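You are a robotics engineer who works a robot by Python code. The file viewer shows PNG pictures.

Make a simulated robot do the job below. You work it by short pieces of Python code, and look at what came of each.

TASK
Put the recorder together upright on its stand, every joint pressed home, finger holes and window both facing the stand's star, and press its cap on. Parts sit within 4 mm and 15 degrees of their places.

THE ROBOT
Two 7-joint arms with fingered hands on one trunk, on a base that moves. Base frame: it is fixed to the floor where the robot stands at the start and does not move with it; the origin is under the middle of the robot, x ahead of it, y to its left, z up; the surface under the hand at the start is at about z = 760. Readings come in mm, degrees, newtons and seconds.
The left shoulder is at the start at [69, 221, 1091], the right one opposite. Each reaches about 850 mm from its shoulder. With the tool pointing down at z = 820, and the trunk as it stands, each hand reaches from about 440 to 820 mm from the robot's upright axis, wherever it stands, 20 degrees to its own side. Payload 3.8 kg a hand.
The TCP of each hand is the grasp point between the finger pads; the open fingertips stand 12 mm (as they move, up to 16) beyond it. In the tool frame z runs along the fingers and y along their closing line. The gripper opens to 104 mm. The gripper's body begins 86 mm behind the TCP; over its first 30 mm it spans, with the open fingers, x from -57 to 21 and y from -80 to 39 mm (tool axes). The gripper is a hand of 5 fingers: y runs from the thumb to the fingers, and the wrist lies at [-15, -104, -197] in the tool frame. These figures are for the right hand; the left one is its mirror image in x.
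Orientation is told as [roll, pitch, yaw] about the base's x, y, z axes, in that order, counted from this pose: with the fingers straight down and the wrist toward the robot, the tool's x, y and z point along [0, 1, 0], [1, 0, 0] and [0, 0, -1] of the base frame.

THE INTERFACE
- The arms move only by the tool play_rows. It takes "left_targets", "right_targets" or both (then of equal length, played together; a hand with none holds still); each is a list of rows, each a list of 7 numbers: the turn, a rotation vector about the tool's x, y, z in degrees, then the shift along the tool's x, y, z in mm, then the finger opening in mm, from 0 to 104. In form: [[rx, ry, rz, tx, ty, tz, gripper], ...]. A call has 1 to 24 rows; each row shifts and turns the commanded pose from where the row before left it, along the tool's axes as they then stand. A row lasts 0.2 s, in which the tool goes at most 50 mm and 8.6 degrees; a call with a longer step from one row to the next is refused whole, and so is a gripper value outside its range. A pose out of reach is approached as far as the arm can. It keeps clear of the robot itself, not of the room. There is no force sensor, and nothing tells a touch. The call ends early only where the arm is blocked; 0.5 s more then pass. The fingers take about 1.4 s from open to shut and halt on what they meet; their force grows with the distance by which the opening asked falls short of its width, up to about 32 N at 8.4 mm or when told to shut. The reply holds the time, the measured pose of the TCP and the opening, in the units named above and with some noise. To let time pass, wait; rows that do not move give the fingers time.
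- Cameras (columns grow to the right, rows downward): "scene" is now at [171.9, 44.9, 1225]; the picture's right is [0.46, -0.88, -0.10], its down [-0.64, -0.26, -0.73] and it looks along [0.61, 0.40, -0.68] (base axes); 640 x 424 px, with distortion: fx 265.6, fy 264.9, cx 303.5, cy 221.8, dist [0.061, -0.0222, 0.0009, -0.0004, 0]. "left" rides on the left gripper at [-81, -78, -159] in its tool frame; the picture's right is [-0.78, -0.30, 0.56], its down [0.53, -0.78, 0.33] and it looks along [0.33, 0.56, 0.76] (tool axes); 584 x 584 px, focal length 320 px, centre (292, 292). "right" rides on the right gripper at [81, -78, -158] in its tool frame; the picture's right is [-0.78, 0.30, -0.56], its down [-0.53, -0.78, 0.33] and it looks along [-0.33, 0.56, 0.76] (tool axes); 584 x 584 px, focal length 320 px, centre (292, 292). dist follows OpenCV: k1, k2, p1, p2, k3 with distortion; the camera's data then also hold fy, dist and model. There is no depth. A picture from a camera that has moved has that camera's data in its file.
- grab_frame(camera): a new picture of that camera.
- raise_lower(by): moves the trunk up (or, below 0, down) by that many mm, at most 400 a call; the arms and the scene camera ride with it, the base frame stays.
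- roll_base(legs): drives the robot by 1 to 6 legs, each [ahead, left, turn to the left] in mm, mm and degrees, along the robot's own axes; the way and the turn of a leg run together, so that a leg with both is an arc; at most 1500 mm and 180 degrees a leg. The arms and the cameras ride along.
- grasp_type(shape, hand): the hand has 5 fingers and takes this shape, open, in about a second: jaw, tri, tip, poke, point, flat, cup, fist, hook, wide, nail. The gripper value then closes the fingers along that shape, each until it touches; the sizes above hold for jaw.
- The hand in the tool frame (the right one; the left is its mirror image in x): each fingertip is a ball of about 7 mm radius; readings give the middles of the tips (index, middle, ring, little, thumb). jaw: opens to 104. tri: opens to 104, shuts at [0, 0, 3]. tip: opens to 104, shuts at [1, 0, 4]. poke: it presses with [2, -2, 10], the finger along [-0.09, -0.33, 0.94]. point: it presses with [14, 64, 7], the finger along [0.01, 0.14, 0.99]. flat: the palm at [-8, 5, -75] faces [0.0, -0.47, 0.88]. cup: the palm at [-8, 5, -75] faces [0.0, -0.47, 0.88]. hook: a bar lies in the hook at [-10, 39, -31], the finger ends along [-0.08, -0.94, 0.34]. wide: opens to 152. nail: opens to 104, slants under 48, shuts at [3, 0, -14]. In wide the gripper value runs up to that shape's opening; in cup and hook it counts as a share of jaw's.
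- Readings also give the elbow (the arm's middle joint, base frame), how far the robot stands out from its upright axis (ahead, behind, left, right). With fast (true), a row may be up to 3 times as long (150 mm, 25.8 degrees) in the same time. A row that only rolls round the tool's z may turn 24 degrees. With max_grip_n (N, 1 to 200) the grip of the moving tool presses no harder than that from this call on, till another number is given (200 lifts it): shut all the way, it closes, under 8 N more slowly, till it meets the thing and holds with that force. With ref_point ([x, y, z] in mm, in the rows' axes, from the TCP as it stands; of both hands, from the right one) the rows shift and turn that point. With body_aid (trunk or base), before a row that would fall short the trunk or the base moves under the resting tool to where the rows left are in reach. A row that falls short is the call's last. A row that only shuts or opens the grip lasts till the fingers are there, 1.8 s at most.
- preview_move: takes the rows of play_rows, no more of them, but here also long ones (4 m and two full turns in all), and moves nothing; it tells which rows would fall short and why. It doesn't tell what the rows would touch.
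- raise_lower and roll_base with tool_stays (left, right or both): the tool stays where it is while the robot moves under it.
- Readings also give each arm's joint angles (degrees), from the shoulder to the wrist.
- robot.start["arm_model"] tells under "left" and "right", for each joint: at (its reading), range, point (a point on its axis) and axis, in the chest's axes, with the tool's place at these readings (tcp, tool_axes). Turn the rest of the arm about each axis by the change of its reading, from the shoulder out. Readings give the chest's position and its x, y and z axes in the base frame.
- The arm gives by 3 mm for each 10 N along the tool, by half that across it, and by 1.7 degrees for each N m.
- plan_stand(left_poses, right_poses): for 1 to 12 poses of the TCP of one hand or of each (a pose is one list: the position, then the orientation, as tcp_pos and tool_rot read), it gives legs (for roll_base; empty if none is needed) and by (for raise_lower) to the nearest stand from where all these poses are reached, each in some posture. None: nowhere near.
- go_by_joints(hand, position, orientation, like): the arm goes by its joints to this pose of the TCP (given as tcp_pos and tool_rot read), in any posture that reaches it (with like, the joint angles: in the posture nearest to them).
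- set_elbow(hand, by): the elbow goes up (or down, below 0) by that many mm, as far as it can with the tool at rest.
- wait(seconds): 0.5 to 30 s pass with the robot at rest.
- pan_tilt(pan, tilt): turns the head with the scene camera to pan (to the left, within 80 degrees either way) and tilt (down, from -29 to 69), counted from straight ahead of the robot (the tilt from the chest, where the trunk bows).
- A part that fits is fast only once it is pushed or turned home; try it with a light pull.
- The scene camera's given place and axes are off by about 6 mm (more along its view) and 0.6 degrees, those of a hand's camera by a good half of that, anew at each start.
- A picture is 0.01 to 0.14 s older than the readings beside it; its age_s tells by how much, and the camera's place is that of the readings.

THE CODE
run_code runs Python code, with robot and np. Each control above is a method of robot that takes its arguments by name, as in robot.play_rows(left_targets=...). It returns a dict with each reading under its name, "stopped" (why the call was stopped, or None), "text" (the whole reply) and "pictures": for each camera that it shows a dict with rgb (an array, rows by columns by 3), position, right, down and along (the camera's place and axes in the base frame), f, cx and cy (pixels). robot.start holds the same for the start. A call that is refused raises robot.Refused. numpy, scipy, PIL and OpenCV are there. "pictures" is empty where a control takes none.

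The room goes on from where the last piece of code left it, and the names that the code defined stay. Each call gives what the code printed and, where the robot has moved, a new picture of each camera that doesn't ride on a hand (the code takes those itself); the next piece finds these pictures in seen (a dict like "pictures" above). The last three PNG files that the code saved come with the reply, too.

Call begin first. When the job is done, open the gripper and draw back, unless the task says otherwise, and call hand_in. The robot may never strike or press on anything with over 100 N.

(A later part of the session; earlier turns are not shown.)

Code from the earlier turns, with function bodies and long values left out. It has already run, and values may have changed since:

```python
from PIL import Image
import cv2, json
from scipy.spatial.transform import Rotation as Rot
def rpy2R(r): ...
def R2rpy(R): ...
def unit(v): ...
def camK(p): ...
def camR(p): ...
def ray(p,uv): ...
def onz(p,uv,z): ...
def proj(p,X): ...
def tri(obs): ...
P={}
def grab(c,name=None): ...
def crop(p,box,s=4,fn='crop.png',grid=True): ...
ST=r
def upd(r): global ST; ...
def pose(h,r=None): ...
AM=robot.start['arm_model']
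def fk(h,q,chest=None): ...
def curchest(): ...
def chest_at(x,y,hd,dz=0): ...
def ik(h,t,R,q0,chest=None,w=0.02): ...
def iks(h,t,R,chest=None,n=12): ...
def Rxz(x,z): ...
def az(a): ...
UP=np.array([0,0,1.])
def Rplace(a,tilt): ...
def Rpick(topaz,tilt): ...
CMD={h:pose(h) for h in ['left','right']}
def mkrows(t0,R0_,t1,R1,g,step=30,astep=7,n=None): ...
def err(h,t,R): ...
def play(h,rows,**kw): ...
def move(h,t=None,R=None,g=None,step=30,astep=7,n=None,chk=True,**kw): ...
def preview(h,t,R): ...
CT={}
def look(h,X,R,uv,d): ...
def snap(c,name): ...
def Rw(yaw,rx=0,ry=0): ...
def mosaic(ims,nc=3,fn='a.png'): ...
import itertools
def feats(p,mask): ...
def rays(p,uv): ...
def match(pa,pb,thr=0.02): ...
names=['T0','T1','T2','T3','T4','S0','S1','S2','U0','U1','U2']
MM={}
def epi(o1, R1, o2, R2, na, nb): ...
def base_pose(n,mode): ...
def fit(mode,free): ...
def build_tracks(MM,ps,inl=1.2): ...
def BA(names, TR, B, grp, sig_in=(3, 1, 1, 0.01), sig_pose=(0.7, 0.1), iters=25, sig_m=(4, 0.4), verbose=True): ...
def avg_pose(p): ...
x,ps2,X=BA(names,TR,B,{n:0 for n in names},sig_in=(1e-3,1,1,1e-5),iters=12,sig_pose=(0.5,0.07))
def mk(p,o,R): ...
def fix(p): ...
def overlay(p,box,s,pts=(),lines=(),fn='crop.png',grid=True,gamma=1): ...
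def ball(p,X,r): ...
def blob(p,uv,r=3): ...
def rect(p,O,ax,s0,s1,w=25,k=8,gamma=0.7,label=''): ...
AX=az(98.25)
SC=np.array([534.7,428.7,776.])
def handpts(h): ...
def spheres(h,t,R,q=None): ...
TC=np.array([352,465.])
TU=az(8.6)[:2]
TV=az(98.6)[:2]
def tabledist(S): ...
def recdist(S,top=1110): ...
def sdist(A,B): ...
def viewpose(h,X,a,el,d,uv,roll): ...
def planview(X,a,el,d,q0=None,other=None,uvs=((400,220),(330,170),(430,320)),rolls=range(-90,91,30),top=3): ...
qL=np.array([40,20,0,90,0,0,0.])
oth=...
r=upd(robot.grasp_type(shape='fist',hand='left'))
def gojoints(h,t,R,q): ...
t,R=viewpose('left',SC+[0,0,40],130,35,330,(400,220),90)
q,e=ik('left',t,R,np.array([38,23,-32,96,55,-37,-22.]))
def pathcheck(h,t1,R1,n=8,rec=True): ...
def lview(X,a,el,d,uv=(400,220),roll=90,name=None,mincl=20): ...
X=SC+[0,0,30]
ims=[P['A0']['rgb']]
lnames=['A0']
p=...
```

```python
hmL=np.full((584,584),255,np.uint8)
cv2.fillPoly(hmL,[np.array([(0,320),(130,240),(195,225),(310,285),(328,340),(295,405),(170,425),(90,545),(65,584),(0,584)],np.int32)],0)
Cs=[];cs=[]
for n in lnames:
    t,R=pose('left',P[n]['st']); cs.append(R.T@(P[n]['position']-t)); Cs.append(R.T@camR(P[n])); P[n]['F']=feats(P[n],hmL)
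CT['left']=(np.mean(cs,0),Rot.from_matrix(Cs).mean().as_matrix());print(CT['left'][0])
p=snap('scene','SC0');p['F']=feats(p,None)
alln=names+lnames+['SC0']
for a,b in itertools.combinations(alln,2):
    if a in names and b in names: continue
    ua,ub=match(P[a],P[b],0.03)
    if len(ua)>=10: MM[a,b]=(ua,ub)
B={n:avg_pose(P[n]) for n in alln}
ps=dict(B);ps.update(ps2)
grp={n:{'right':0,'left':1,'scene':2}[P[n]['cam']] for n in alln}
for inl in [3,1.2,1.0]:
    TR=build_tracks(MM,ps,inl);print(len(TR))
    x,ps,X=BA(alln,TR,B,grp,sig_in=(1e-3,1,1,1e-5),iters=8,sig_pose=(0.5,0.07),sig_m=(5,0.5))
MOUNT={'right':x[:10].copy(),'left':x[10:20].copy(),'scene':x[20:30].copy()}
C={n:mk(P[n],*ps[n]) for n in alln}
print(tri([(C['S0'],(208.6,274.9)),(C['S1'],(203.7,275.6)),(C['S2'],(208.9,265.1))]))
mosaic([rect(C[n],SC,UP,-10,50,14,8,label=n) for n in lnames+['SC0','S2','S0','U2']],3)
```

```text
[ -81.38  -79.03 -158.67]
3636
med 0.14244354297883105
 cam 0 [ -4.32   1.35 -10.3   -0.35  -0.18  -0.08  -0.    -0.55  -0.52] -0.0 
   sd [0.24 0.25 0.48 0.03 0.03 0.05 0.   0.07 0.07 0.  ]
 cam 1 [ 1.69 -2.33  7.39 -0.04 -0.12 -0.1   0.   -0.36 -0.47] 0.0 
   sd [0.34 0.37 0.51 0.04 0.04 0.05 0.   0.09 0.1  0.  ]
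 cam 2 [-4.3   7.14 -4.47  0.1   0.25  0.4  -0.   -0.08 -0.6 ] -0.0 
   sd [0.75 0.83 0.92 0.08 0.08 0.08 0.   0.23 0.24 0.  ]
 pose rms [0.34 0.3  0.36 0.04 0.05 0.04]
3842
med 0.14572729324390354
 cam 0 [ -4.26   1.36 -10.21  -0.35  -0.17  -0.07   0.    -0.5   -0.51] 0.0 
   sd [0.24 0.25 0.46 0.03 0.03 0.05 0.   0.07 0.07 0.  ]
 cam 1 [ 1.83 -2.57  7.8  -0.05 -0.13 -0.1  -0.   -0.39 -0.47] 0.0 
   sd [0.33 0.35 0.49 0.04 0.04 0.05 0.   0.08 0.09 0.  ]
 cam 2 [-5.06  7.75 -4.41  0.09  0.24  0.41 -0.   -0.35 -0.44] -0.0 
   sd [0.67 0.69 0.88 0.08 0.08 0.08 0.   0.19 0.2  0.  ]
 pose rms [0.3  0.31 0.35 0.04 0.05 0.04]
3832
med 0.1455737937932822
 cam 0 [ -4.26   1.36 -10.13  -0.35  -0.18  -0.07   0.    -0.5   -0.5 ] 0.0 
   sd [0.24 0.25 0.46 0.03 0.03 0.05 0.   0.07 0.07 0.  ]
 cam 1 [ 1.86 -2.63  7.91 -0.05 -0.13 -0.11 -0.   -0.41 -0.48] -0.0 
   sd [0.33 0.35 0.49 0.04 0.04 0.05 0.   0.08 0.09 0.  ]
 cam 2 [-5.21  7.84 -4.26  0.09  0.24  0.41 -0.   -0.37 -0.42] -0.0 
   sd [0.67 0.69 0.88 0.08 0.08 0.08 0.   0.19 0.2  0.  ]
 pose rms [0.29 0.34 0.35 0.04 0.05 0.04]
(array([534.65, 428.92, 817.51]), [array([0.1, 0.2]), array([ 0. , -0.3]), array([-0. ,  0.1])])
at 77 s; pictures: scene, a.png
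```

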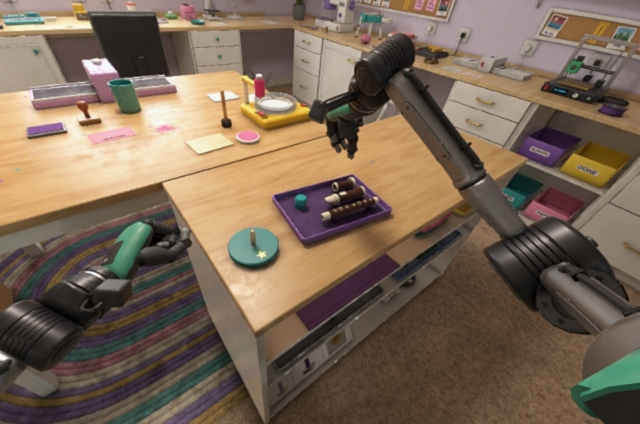

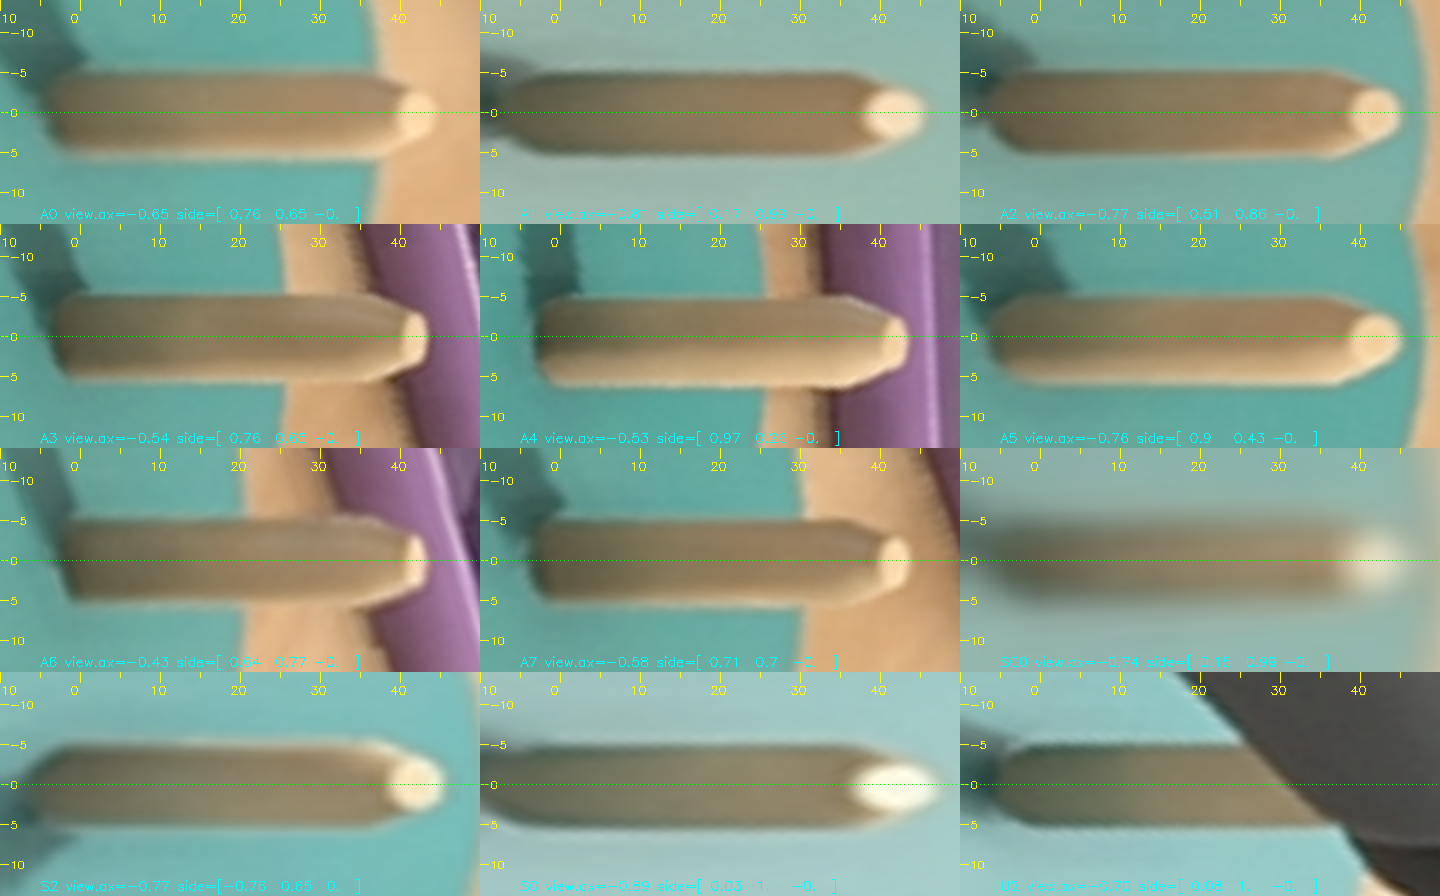

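```python
SC=np.array([535.0,428.8,776.]);SAZ=16.6
move('right',g=32)
t=SC+[0,0,130];R=Rplace(SAZ,35)
print(pathcheck('right',t,R)); print(preview('right',t,R)['text'])
move('right',t,R);print(ST['right_joint angles'],ST['right_fingertips'],ST['right_grip_width'])
pl=fix(snap('left','H0'));pr=fix(snap('right','H0r'));psn=fix(snap('scene','H0s'))
t,R=pose('right')
def bx(p,X,h): u=proj(p,X); return (int(u[0]-h),int(u[1]-h),int(u[0]+h),int(u[1]+h))
tips=np.array(ST['right_fingertips'])@R.T+t
a=overlay(pl,bx(pl,t,90),4,lines=[(ball(pl,X,7),(255,0,0)) for X in tips],gamma=0.55,fn=None)
b=overlay(pr,(240,260,420,440),4,lines=[(ball(pr,X,7),(255,0,0)) for X in tips],gamma=0.55,fn=None)
mosaic([a,b],2);Image.fromarray(pl['rgb']).save('b.png')
```

```text
(array([110.92, -23.82,  51.1 ]), np.float64(0.002684130646200651), array([ 31.28,   5.26, -37.74, 118.27, -38.88, -95.72, 115.89]))
every row is in reach
right fingertips at the last pose, as now bent (base frame): [[550.0, 410.0, 911.0], [541.0, 407.0, 897.0], [477.0, 419.0, 917.0], [465.0, 417.0, 912.0], [532.0, 452.0, 905.0]]
[33.5, 8.1, -39.8, 118.1, -36.3, -97.7, 119.0] [[8.0, 22.7, 4.1], [-8.6, 22.8, 3.7], [-25.4, -7.3, -55.0], [-35.7, -8.8, -61.7], [-0.3, -23.9, 3.0]] 30.2
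at 83 s; pictures: scene, a.png, b.png
```

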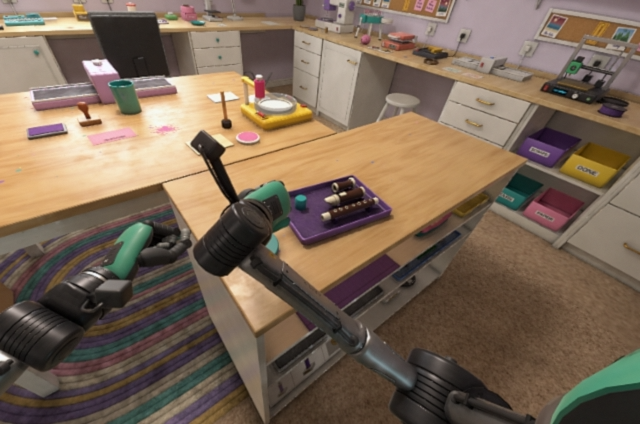

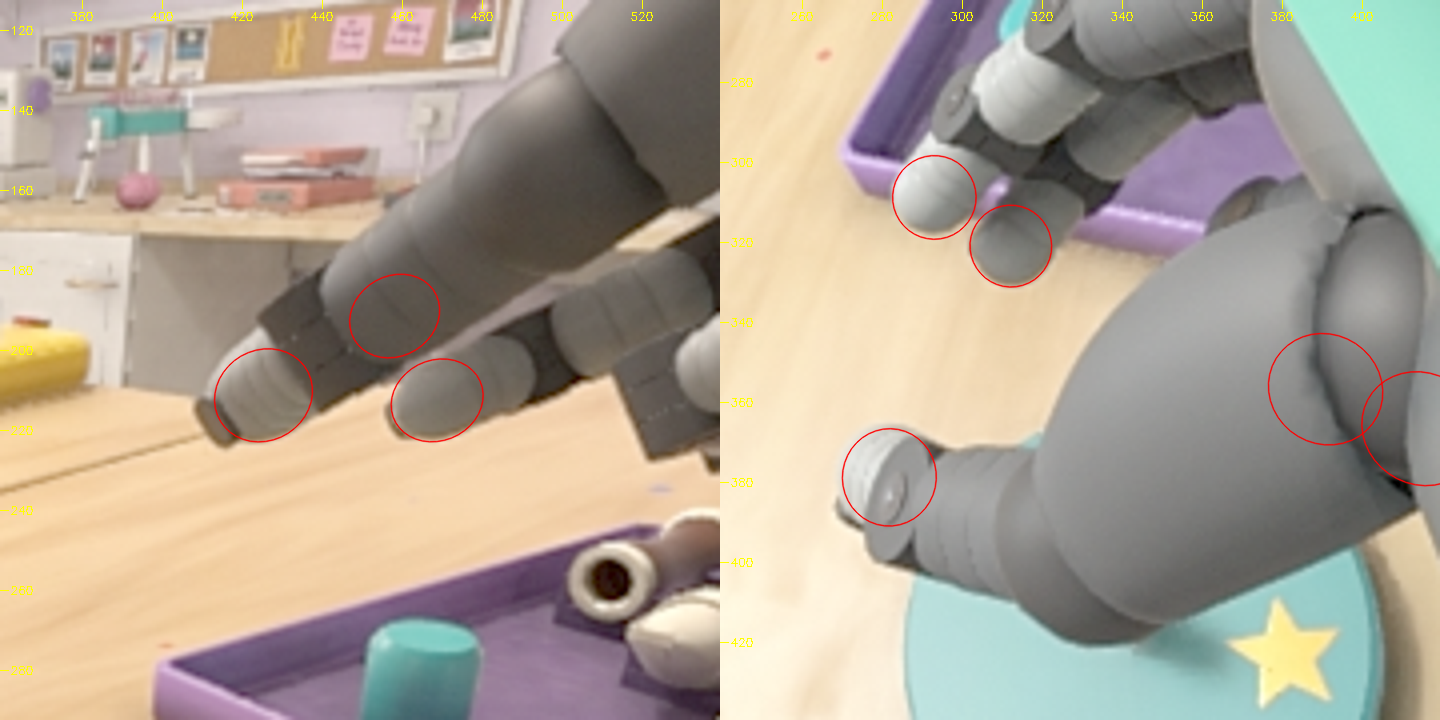

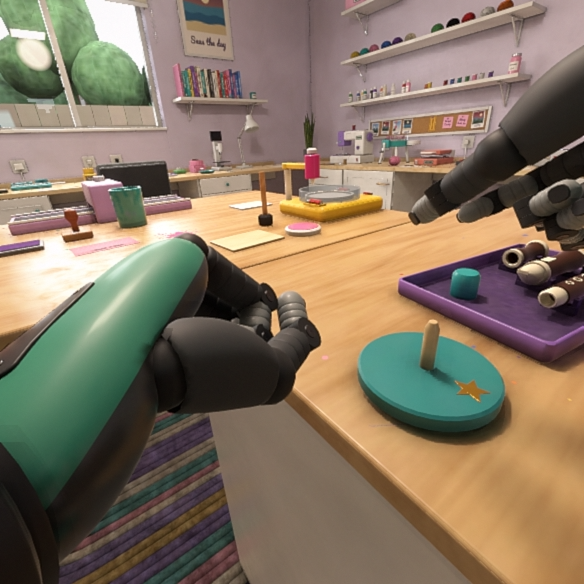

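```python
def ontool(p,uv,x,t,R):
    o,d=ray(p,uv);o=R.T@(o-t);d=R.T@d;return o+d*(x-o[0])/d[0]
t,R=pose('right')
print('thumb IP',ontool(pr,(283,383),9,t,R),'prox mid',ontool(pr,(300,387),1,t,R),'MCP',ontool(pr,(330,397),2,t,R),'outer',ontool(pr,(283,400),0,t,R),ontool(pr,(312,411),0,t,R),ontool(pr,(330,420),0,t,R))
print('index DIP',ontool(pr,(298.5,285),15,t,R),'PIP',ontool(pr,(321,266),15,t,R))
print('thumb side view', [R.T@(tri([(pl,a),(pr,b)])[0]-t) for a,b in [((437,196),(286,386)),((474,170),(325,393))]])
for nm,a,b in [('sup foot top near',(216,266),(205.5,262)),('sup foot bot near',(247,285),(230.5,277.5)),('sup head bot',(231.5,330.5),(219.5,323.3)),('sup head top',(155.5,282.5),(155.8,284.7)),('sup body top',(83,297.5),(92.5,309)),('sup body bot',(207,366.5),(203,360.5))]:
    X,e=tri([(C['T0'],a),(C['T4'],b)]);print(nm,X,e)
FO=np.array([679.1,109.1,786.4])-1.5*AX;HD=np.array([633.3,101.5,786.4])-1.0*AX;BO=np.array([588.3,82.15,786.4])-1.0*AX
mosaic([rect(C[n],FO,AX,-10,75,24,8,label=n) for n in ['T0','T1','T2','T4','U0','S1']],2,'c.png')
crop(C['A5'],(300,130,420,250),8,'a.png');
```

```text
thumb IP [  9.   -33.36 -17.48] prox mid [  1.   -32.35 -21.71] MCP [  2.   -40.45 -49.94] outer [  0.   -37.87  -6.88] [  0.   -45.27 -36.45] [  0.   -49.76 -50.99]
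index DIP [15.   34.07 -5.99] PIP [ 15.    39.72 -27.47]
thumb side view [array([  3.06, -31.56, -11.77]), array([  0.91, -37.72, -40.07])]
sup foot top near [654.05 160.19 784.67] [array([-0.,  0.]), array([ 0., -0.])]
sup foot bot near [663.59 124.31 782.75] [array([ 0.3, -0.4]), array([-0.3,  0.4])]
sup head bot [613.58 109.32 781.85] [array([ 0.1, -0.2]), array([-0.1,  0.2])]
sup head top [601.15 188.54 783.68] [array([-0. ,  0.1]), array([ 0. , -0.1])]
sup body top [554.69 217.11 783.69] [array([-0.3,  0.3]), array([ 0.2, -0.3])]
sup body bot [571.22 108.7  784.35] [array([-0.1,  0.2]), array([ 0.1, -0.2])]
at 83 s; pictures: c.png, a.png
```

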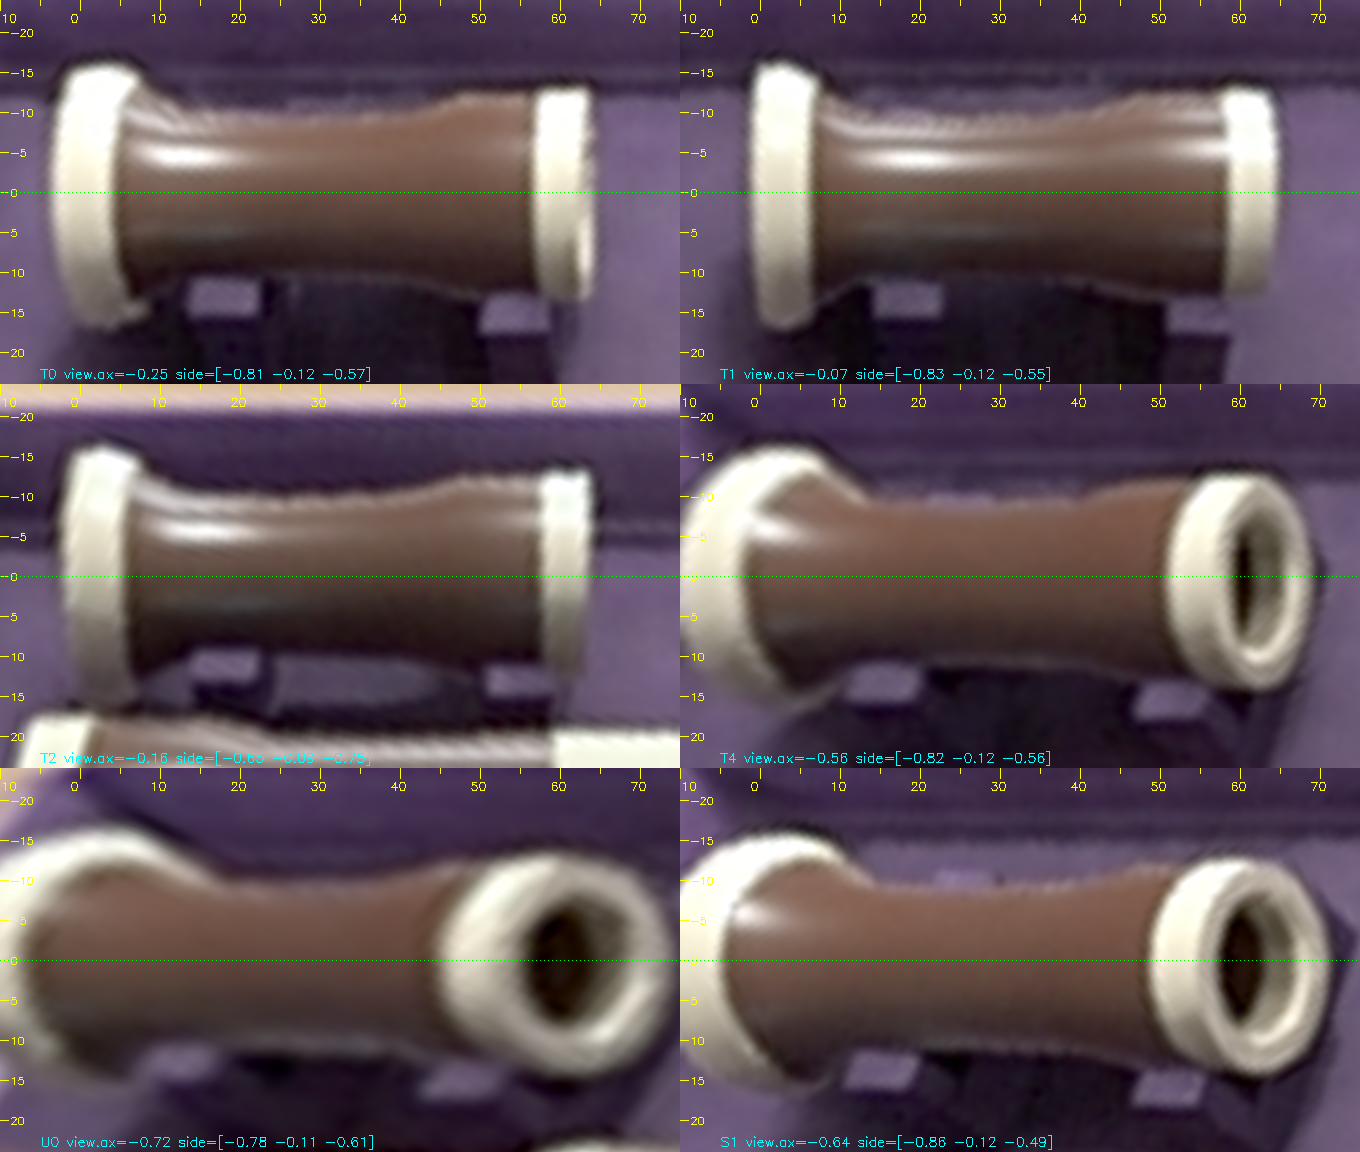

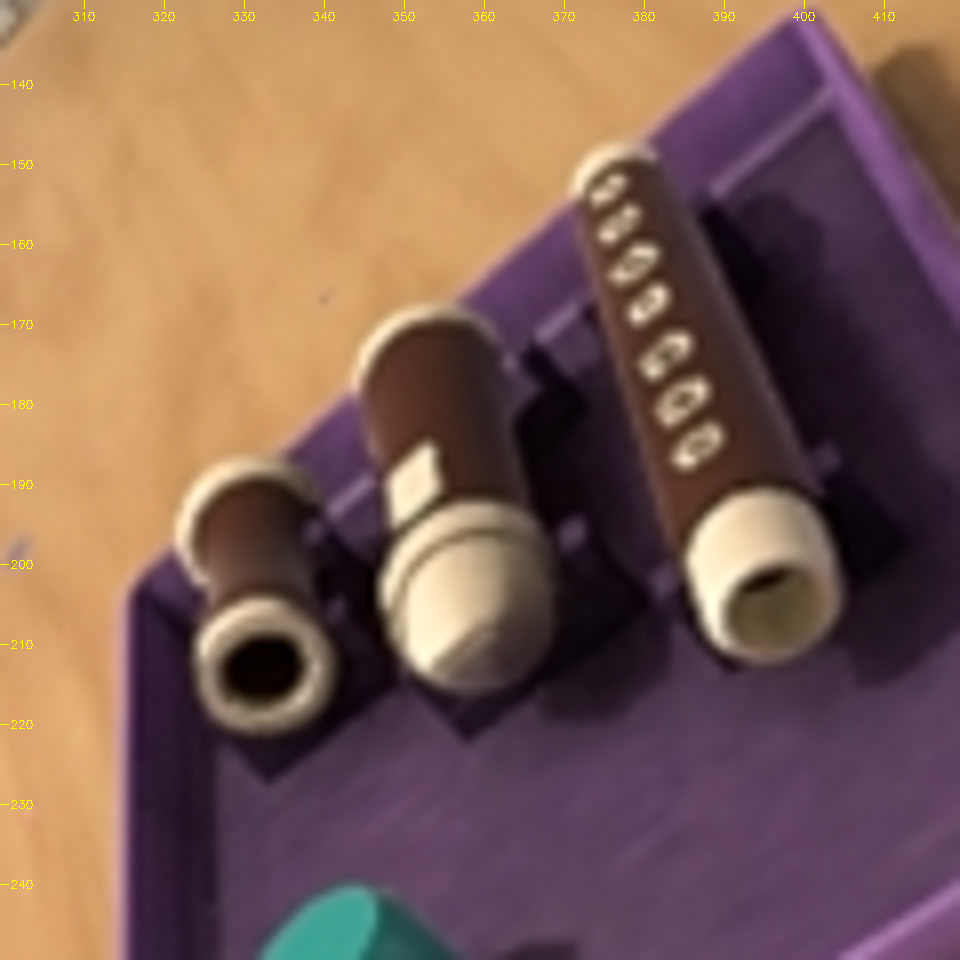

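```python
def meas(h):
    p=grab(h);t,R=pose(h)
    R2=camR(p)@CT[h][1].T;t2=p['position']-R2@CT[h][0]
    return (t+t2)/2,Rot.from_matrix([R,R2]).mean().as_matrix()
def toolpose(p):
    h=p['cam'];o,Rc=avg_pose(p);R=Rc@CT[h][1].T;return o-R@CT[h][0],R
def trim(h,t,R,n=1):
    for i in range(n):
        upd(robot.wait(seconds=0.5));CMD[h]=meas(h);move(h,t,R)
    upd(robot.wait(seconds=0.5));tm,Rm=meas(h);print('trim err',tm-t,np.degrees(Rot.from_matrix(Rm@R.T).as_rotvec()))
LAT=az(8.25)
Rf=Rot.from_rotvec(AX*np.radians(7)).as_matrix()@Rpick(98.25,30)
print(Rf.T)
GF=FO+AX*35.2+LAT*0.2      # pad centre on the axis
tf=GF-Rf@np.array([0,0,3.5])
th=tf+[0,0,35]
move('right',[560,330,930],Rplace(40,60))
print(pathcheck('right',th+[0,0,60],Rf)); print(preview('right',tf,Rf)['text'])
```

```text
[[-0.18  0.85 -0.5 ]
 [ 0.98  0.14 -0.12]
 [-0.03 -0.51 -0.86]]
(array([117.64,   3.05, 232.65]), np.float64(0.002765419285988661), array([ 72.6 ,  31.54, -36.92,  65.58,  22.48, -79.  ,  -6.91]))
every row is in reach
right fingertips at the last pose, as now bent (base frame): [[697.0, 153.0, 779.0], [700.0, 139.0, 788.0], [675.0, 151.0, 850.0], [676.0, 145.0, 862.0], [652.0, 140.0, 790.0]]
at 85 s; pictures: scene
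```

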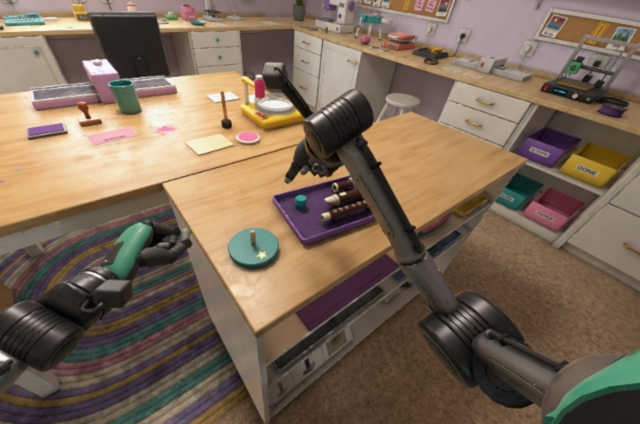

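```python
move('right',th+[0,0,60],Rf,g=29)
move('right',th,Rf,step=20);trim('right',th,Rf)
print(ST['right_joint angles'],ST['right_grip_width'],ST['right_fingertips'])
pr=fix(snap('right','F0'))
p=lview(SC+[0,0,30],110,30,240,(430,300),95,name='F0l');pl=fix(p)
tipsT=np.array(ST['right_fingertips'])[[0,1,4]]
ftips=tipsT@Rf.T+tf
a=overlay(pr,bx(pr,GF,80),5,lines=[(ball(pr,X,7),(255,0,0)) for X in ftips]+[(np.array([FO,FO+63*AX]),(0,255,0))],gamma=0.6,fn=None)
b=overlay(pl,bx(pl,GF+[0,0,15],50),8,lines=[(ball(pl,X,7),(255,0,0)) for X in ftips],gamma=0.6,fn=None)
mosaic([a,b],2)
```

```text
trim err [0.   0.64 0.61] [0.09 0.05 0.37]
[67.5, 31.0, -37.7, 63.8, 20.9, -72.7, -4.8] 29.0 [[8.6, 20.5, 3.9], [-9.1, 21.0, 4.3], [-25.4, -7.3, -55.0], [-35.7, -8.8, -61.7], [0.0, -22.0, 3.8]]
at 94 s; pictures: scene, a.png
```

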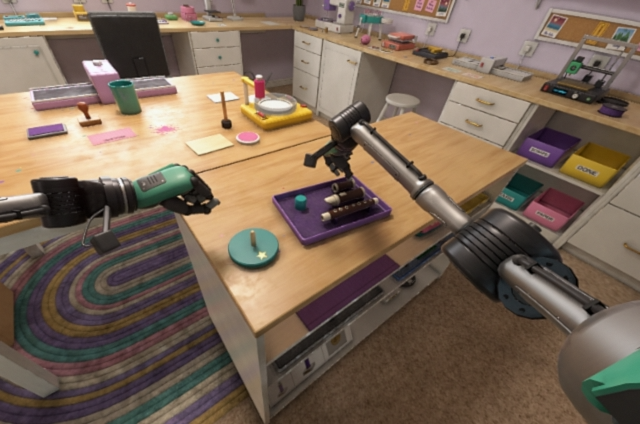

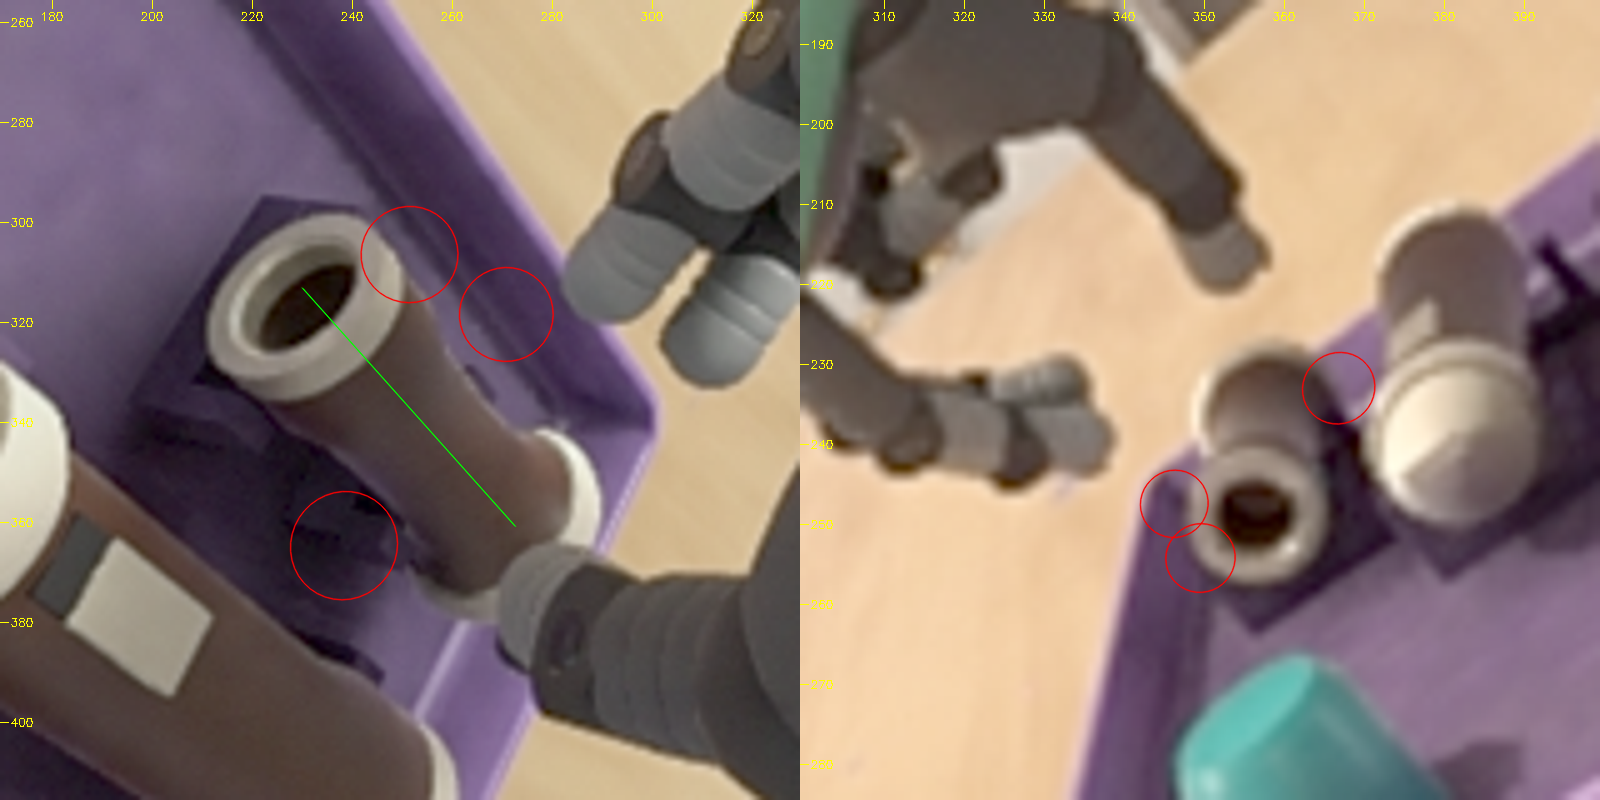

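```python
move('right',tf+[0,0,12],Rf,step=8);print(err('right',*CMD['right']))
move('right',tf,Rf,step=4)
pr=fix(snap('right','F1'));pl=fix(snap('left','F1l'));print(meas('right')[0]-tf,ST['right_fingertips'])
a=overlay(pr,bx(pr,GF,80),5,lines=[(np.array([FO,FO+63*AX]),(0,255,0))],gamma=0.6,fn=None)
b=overlay(pl,bx(pl,GF+[0,0,15],50),8,gamma=0.6,fn=None)
mosaic([a,b],2)
```

```text
(array([ 0.52,  1.04, -0.61]), array([0.1 , 0.01, 0.34]))
[0.55 0.96 1.03] [[8.6, 20.5, 3.9], [-9.1, 21.0, 4.3], [-25.4, -7.3, -55.0], [-35.7, -8.8, -61.7], [0.0, -22.0, 3.8]]
at 97 s; pictures: scene, a.png
```

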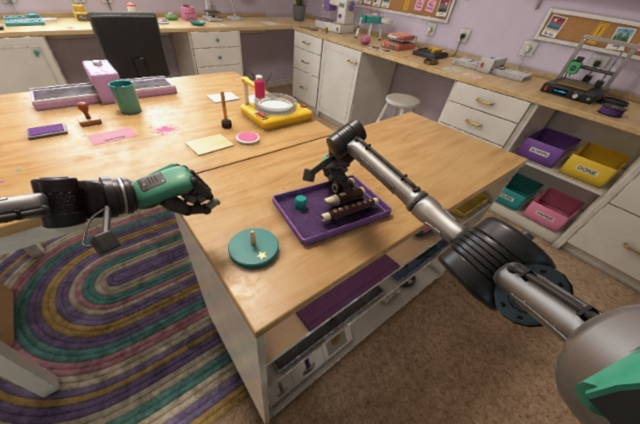

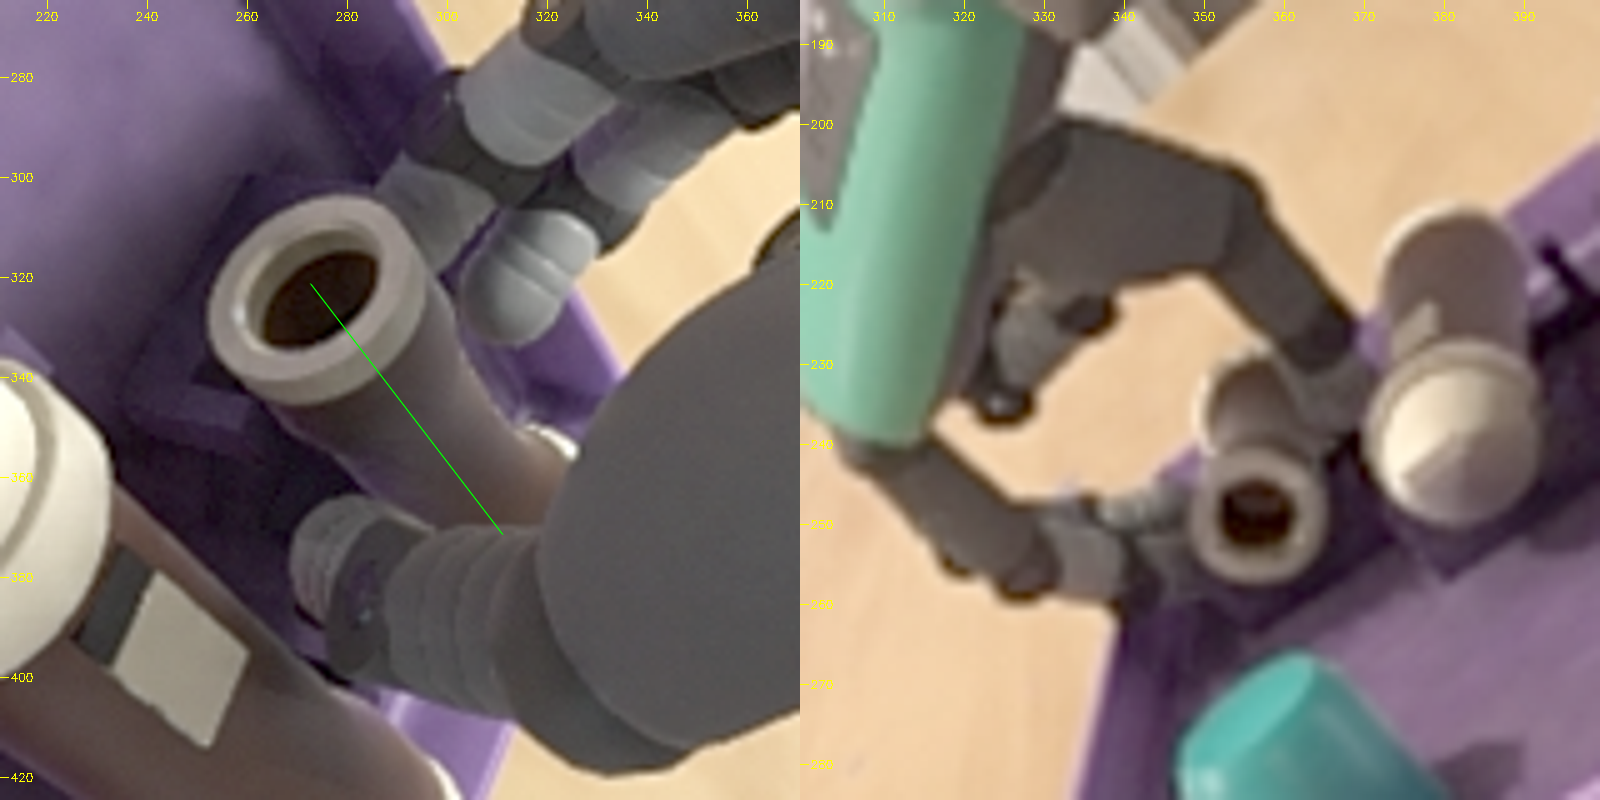

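```python
CMD['right']=(CMD['right'][0]+[0.4,0.9,0.4],CMD['right'][1]);move('right',tf,Rf)
move('right',g=0,max_grip_n=8)
pr=fix(snap('right','F2'));print(ST['right_grip_width'],ST['right_fingertips'],meas('right')[0]-tf)
a=overlay(pr,bx(pr,GF,70),5,lines=[(np.array([FO,FO+63*AX]),(0,255,0))],gamma=0.6,fn=None)
move('right',tf+[0,0,25],Rf,step=6)
pr=fix(snap('right','F3'));pl=fix(snap('left','F3l'));print(ST['right_grip_width'],ST['right_fingertips'])
b=overlay(pr,bx(pr,GF+[0,0,25],70),5,lines=[(np.array([FO,FO+63*AX])+[0,0,25],(0,255,0))],gamma=0.6,fn=None)
c=overlay(pl,bx(pl,GF+[0,0,15],50),7,gamma=0.6,fn=None)
mosaic([a,b,c],2)
```

```text
16.8 [[8.6, 15.2, 2.6], [-8.0, 15.9, 3.6], [-23.6, -6.2, -63.9], [-35.9, -8.2, -68.6], [-0.1, -15.0, 3.5]] [-0.56 -0.31  0.94]
16.6 [[9.0, 14.6, 5.0], [-9.6, 13.6, 2.9], [-24.6, -4.5, -66.4], [-36.2, -6.4, -71.2], [-0.1, -15.0, 3.5]]
at 102 s; pictures: scene, a.png
```

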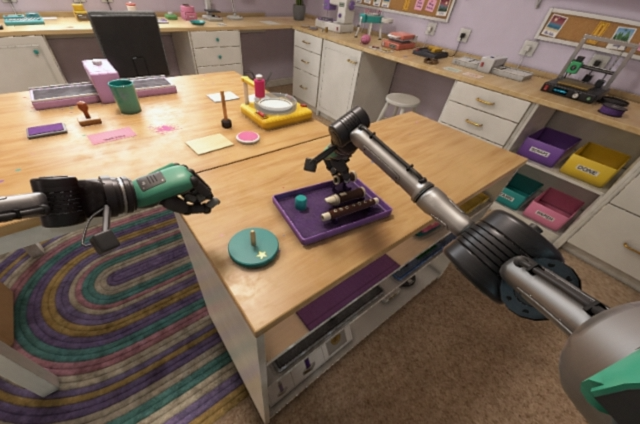

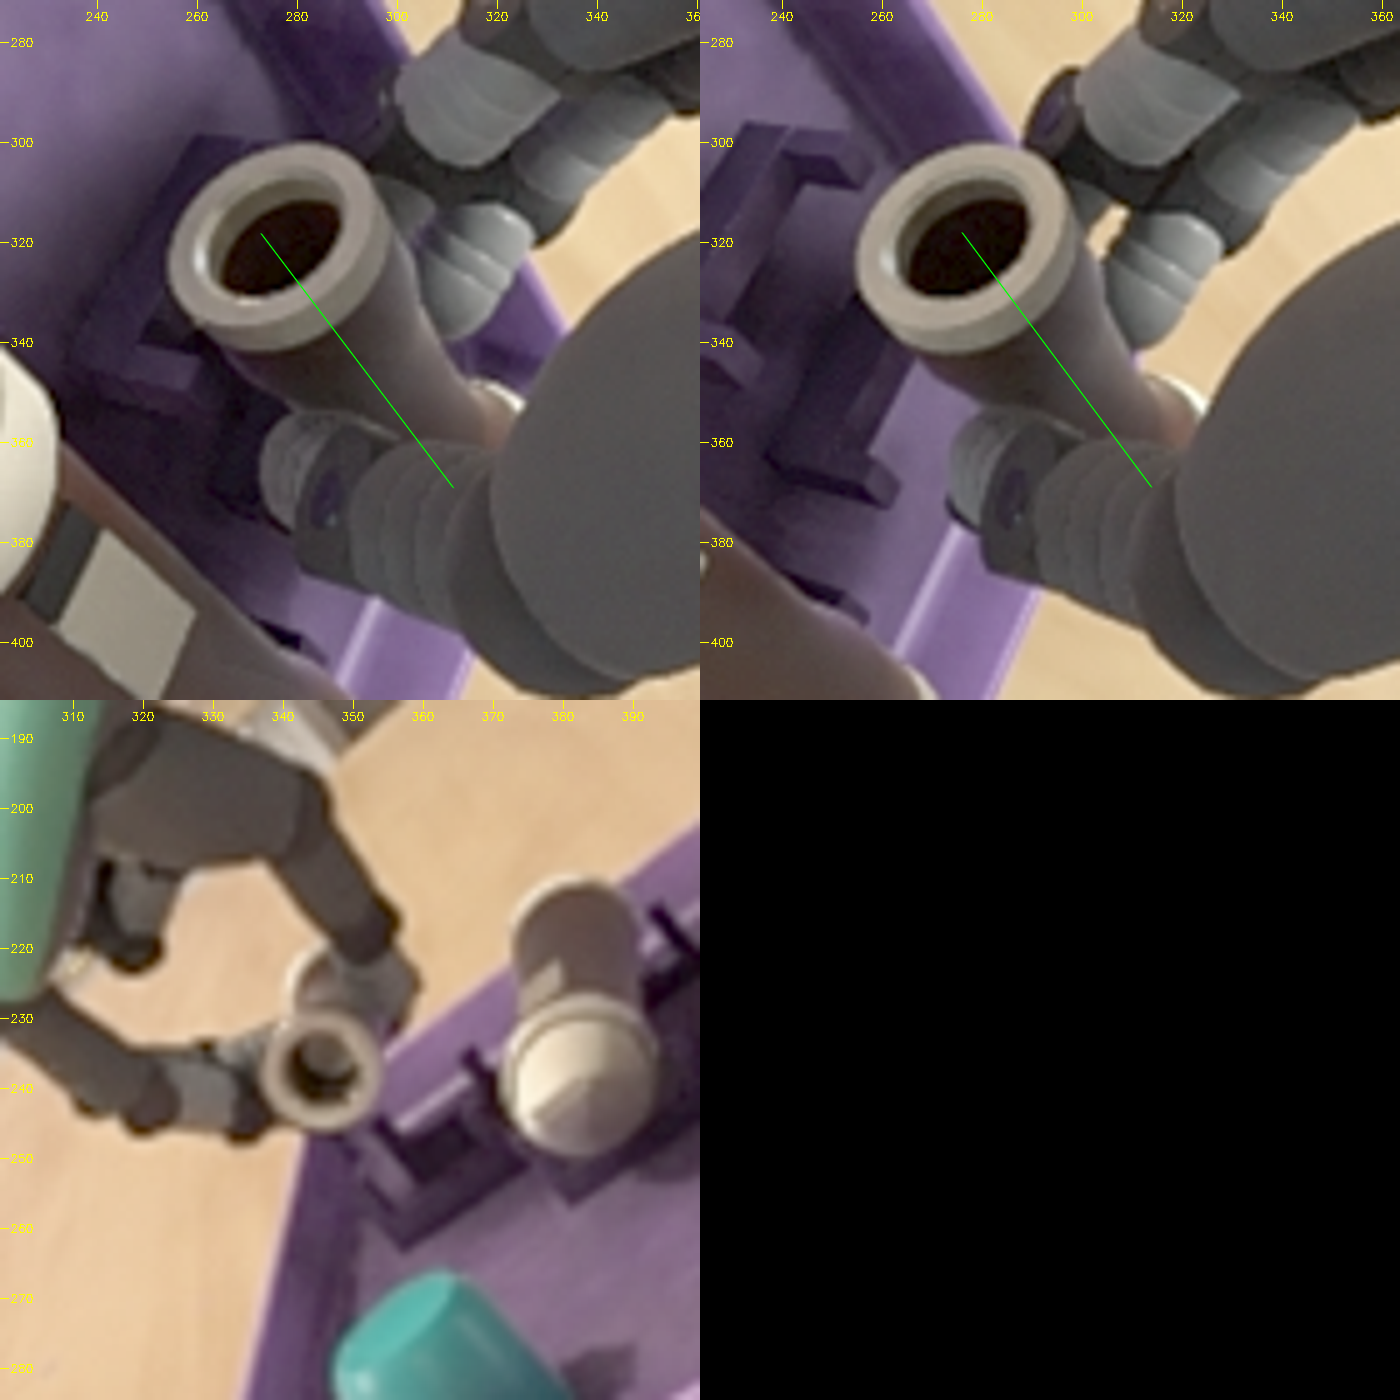

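```python
tg,Rg=toolpose(P['F2'])
HO_,HA_=Rg.T@(FO-tg),Rg.T@AX    # held part: origin and axis in tool frame
HF_=Rg.T@UP
def Rupright(ha,hf,a):
    # tool rotation so that the part's axis is up and its front faces azimuth a+180
    A=Rxz(ha,-hf) if abs(np.dot(ha,hf))<1e-6 else Rxz(ha,-(hf-ha*np.dot(ha,hf)))
    return Rxz(UP,az(a))@A.T
def toolfor(Ow,a):
    R=Rupright(HA_,HF_,a); return np.array(Ow)-R@HO_,R
lview(SC+[0,0,70],130,15,230,(400,220),80)
move('right',tf+[-20,20,130],Rf,step=25)
t,R=toolfor(SC+[0,0,75],10)
print(pathcheck('right',t,R),preview('right',t,R)['text'])
move('right',t+[0,0,30],R,step=25,astep=6)
move('right',t,R,step=15);trim('right',t,R)
print(ST['right_joint angles'],ST['right_grip_width'])
def shot(c,name):
    p=snap(c,name);q=fix(p);q['tool']=meas('right');C[name]=q;return q
a=shot('left','G0');shot('right','G0r')
Image.fromarray(a['rgb']).save('a.png')
```

```text
(array([ 89.67, -19.59,  69.41]), np.float64(0.0035234990532256013), array([ 23.84,   5.27, -36.82, 118.87, -44.62, -86.3 , 120.3 ])) every row is in reach
right fingertips at the last pose, as now bent (base frame): [[540.0, 416.0, 895.0], [533.0, 413.0, 879.0], [461.0, 411.0, 899.0], [451.0, 410.0, 891.0], [527.0, 442.0, 887.0]]
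trim err [ 0.88  1.09 -0.46] [-0.06 -0.21  0.15]
[30.6, 13.2, -43.2, 118.8, -38.2, -92.5, 127.6] 0.0
at 114 s; pictures: scene, a.png
```

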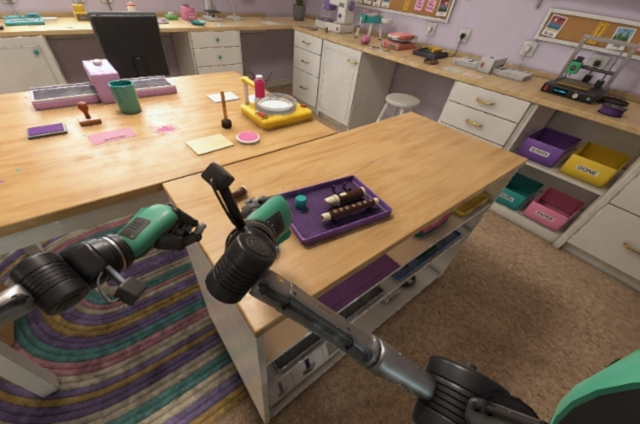

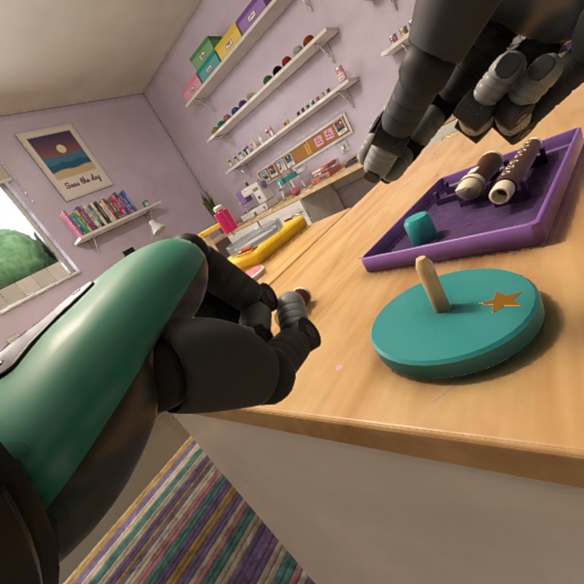

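```python
p1=shot('right','X0');s1=fix(snap('scene','X0s'))
move('right',[560,340,960],Rplace(40,65),g=60,step=30)
p2=shot('right','X1');s2=fix(snap('scene','X1s'))
mosaic([p1['rgb'],p2['rgb']],2)
mosaic([crop(s,(180,150,320,270),5,None) for s in (s1,s2)],2,'b.png')
```

```text
at 120 s; pictures: scene, a.png, b.png
```

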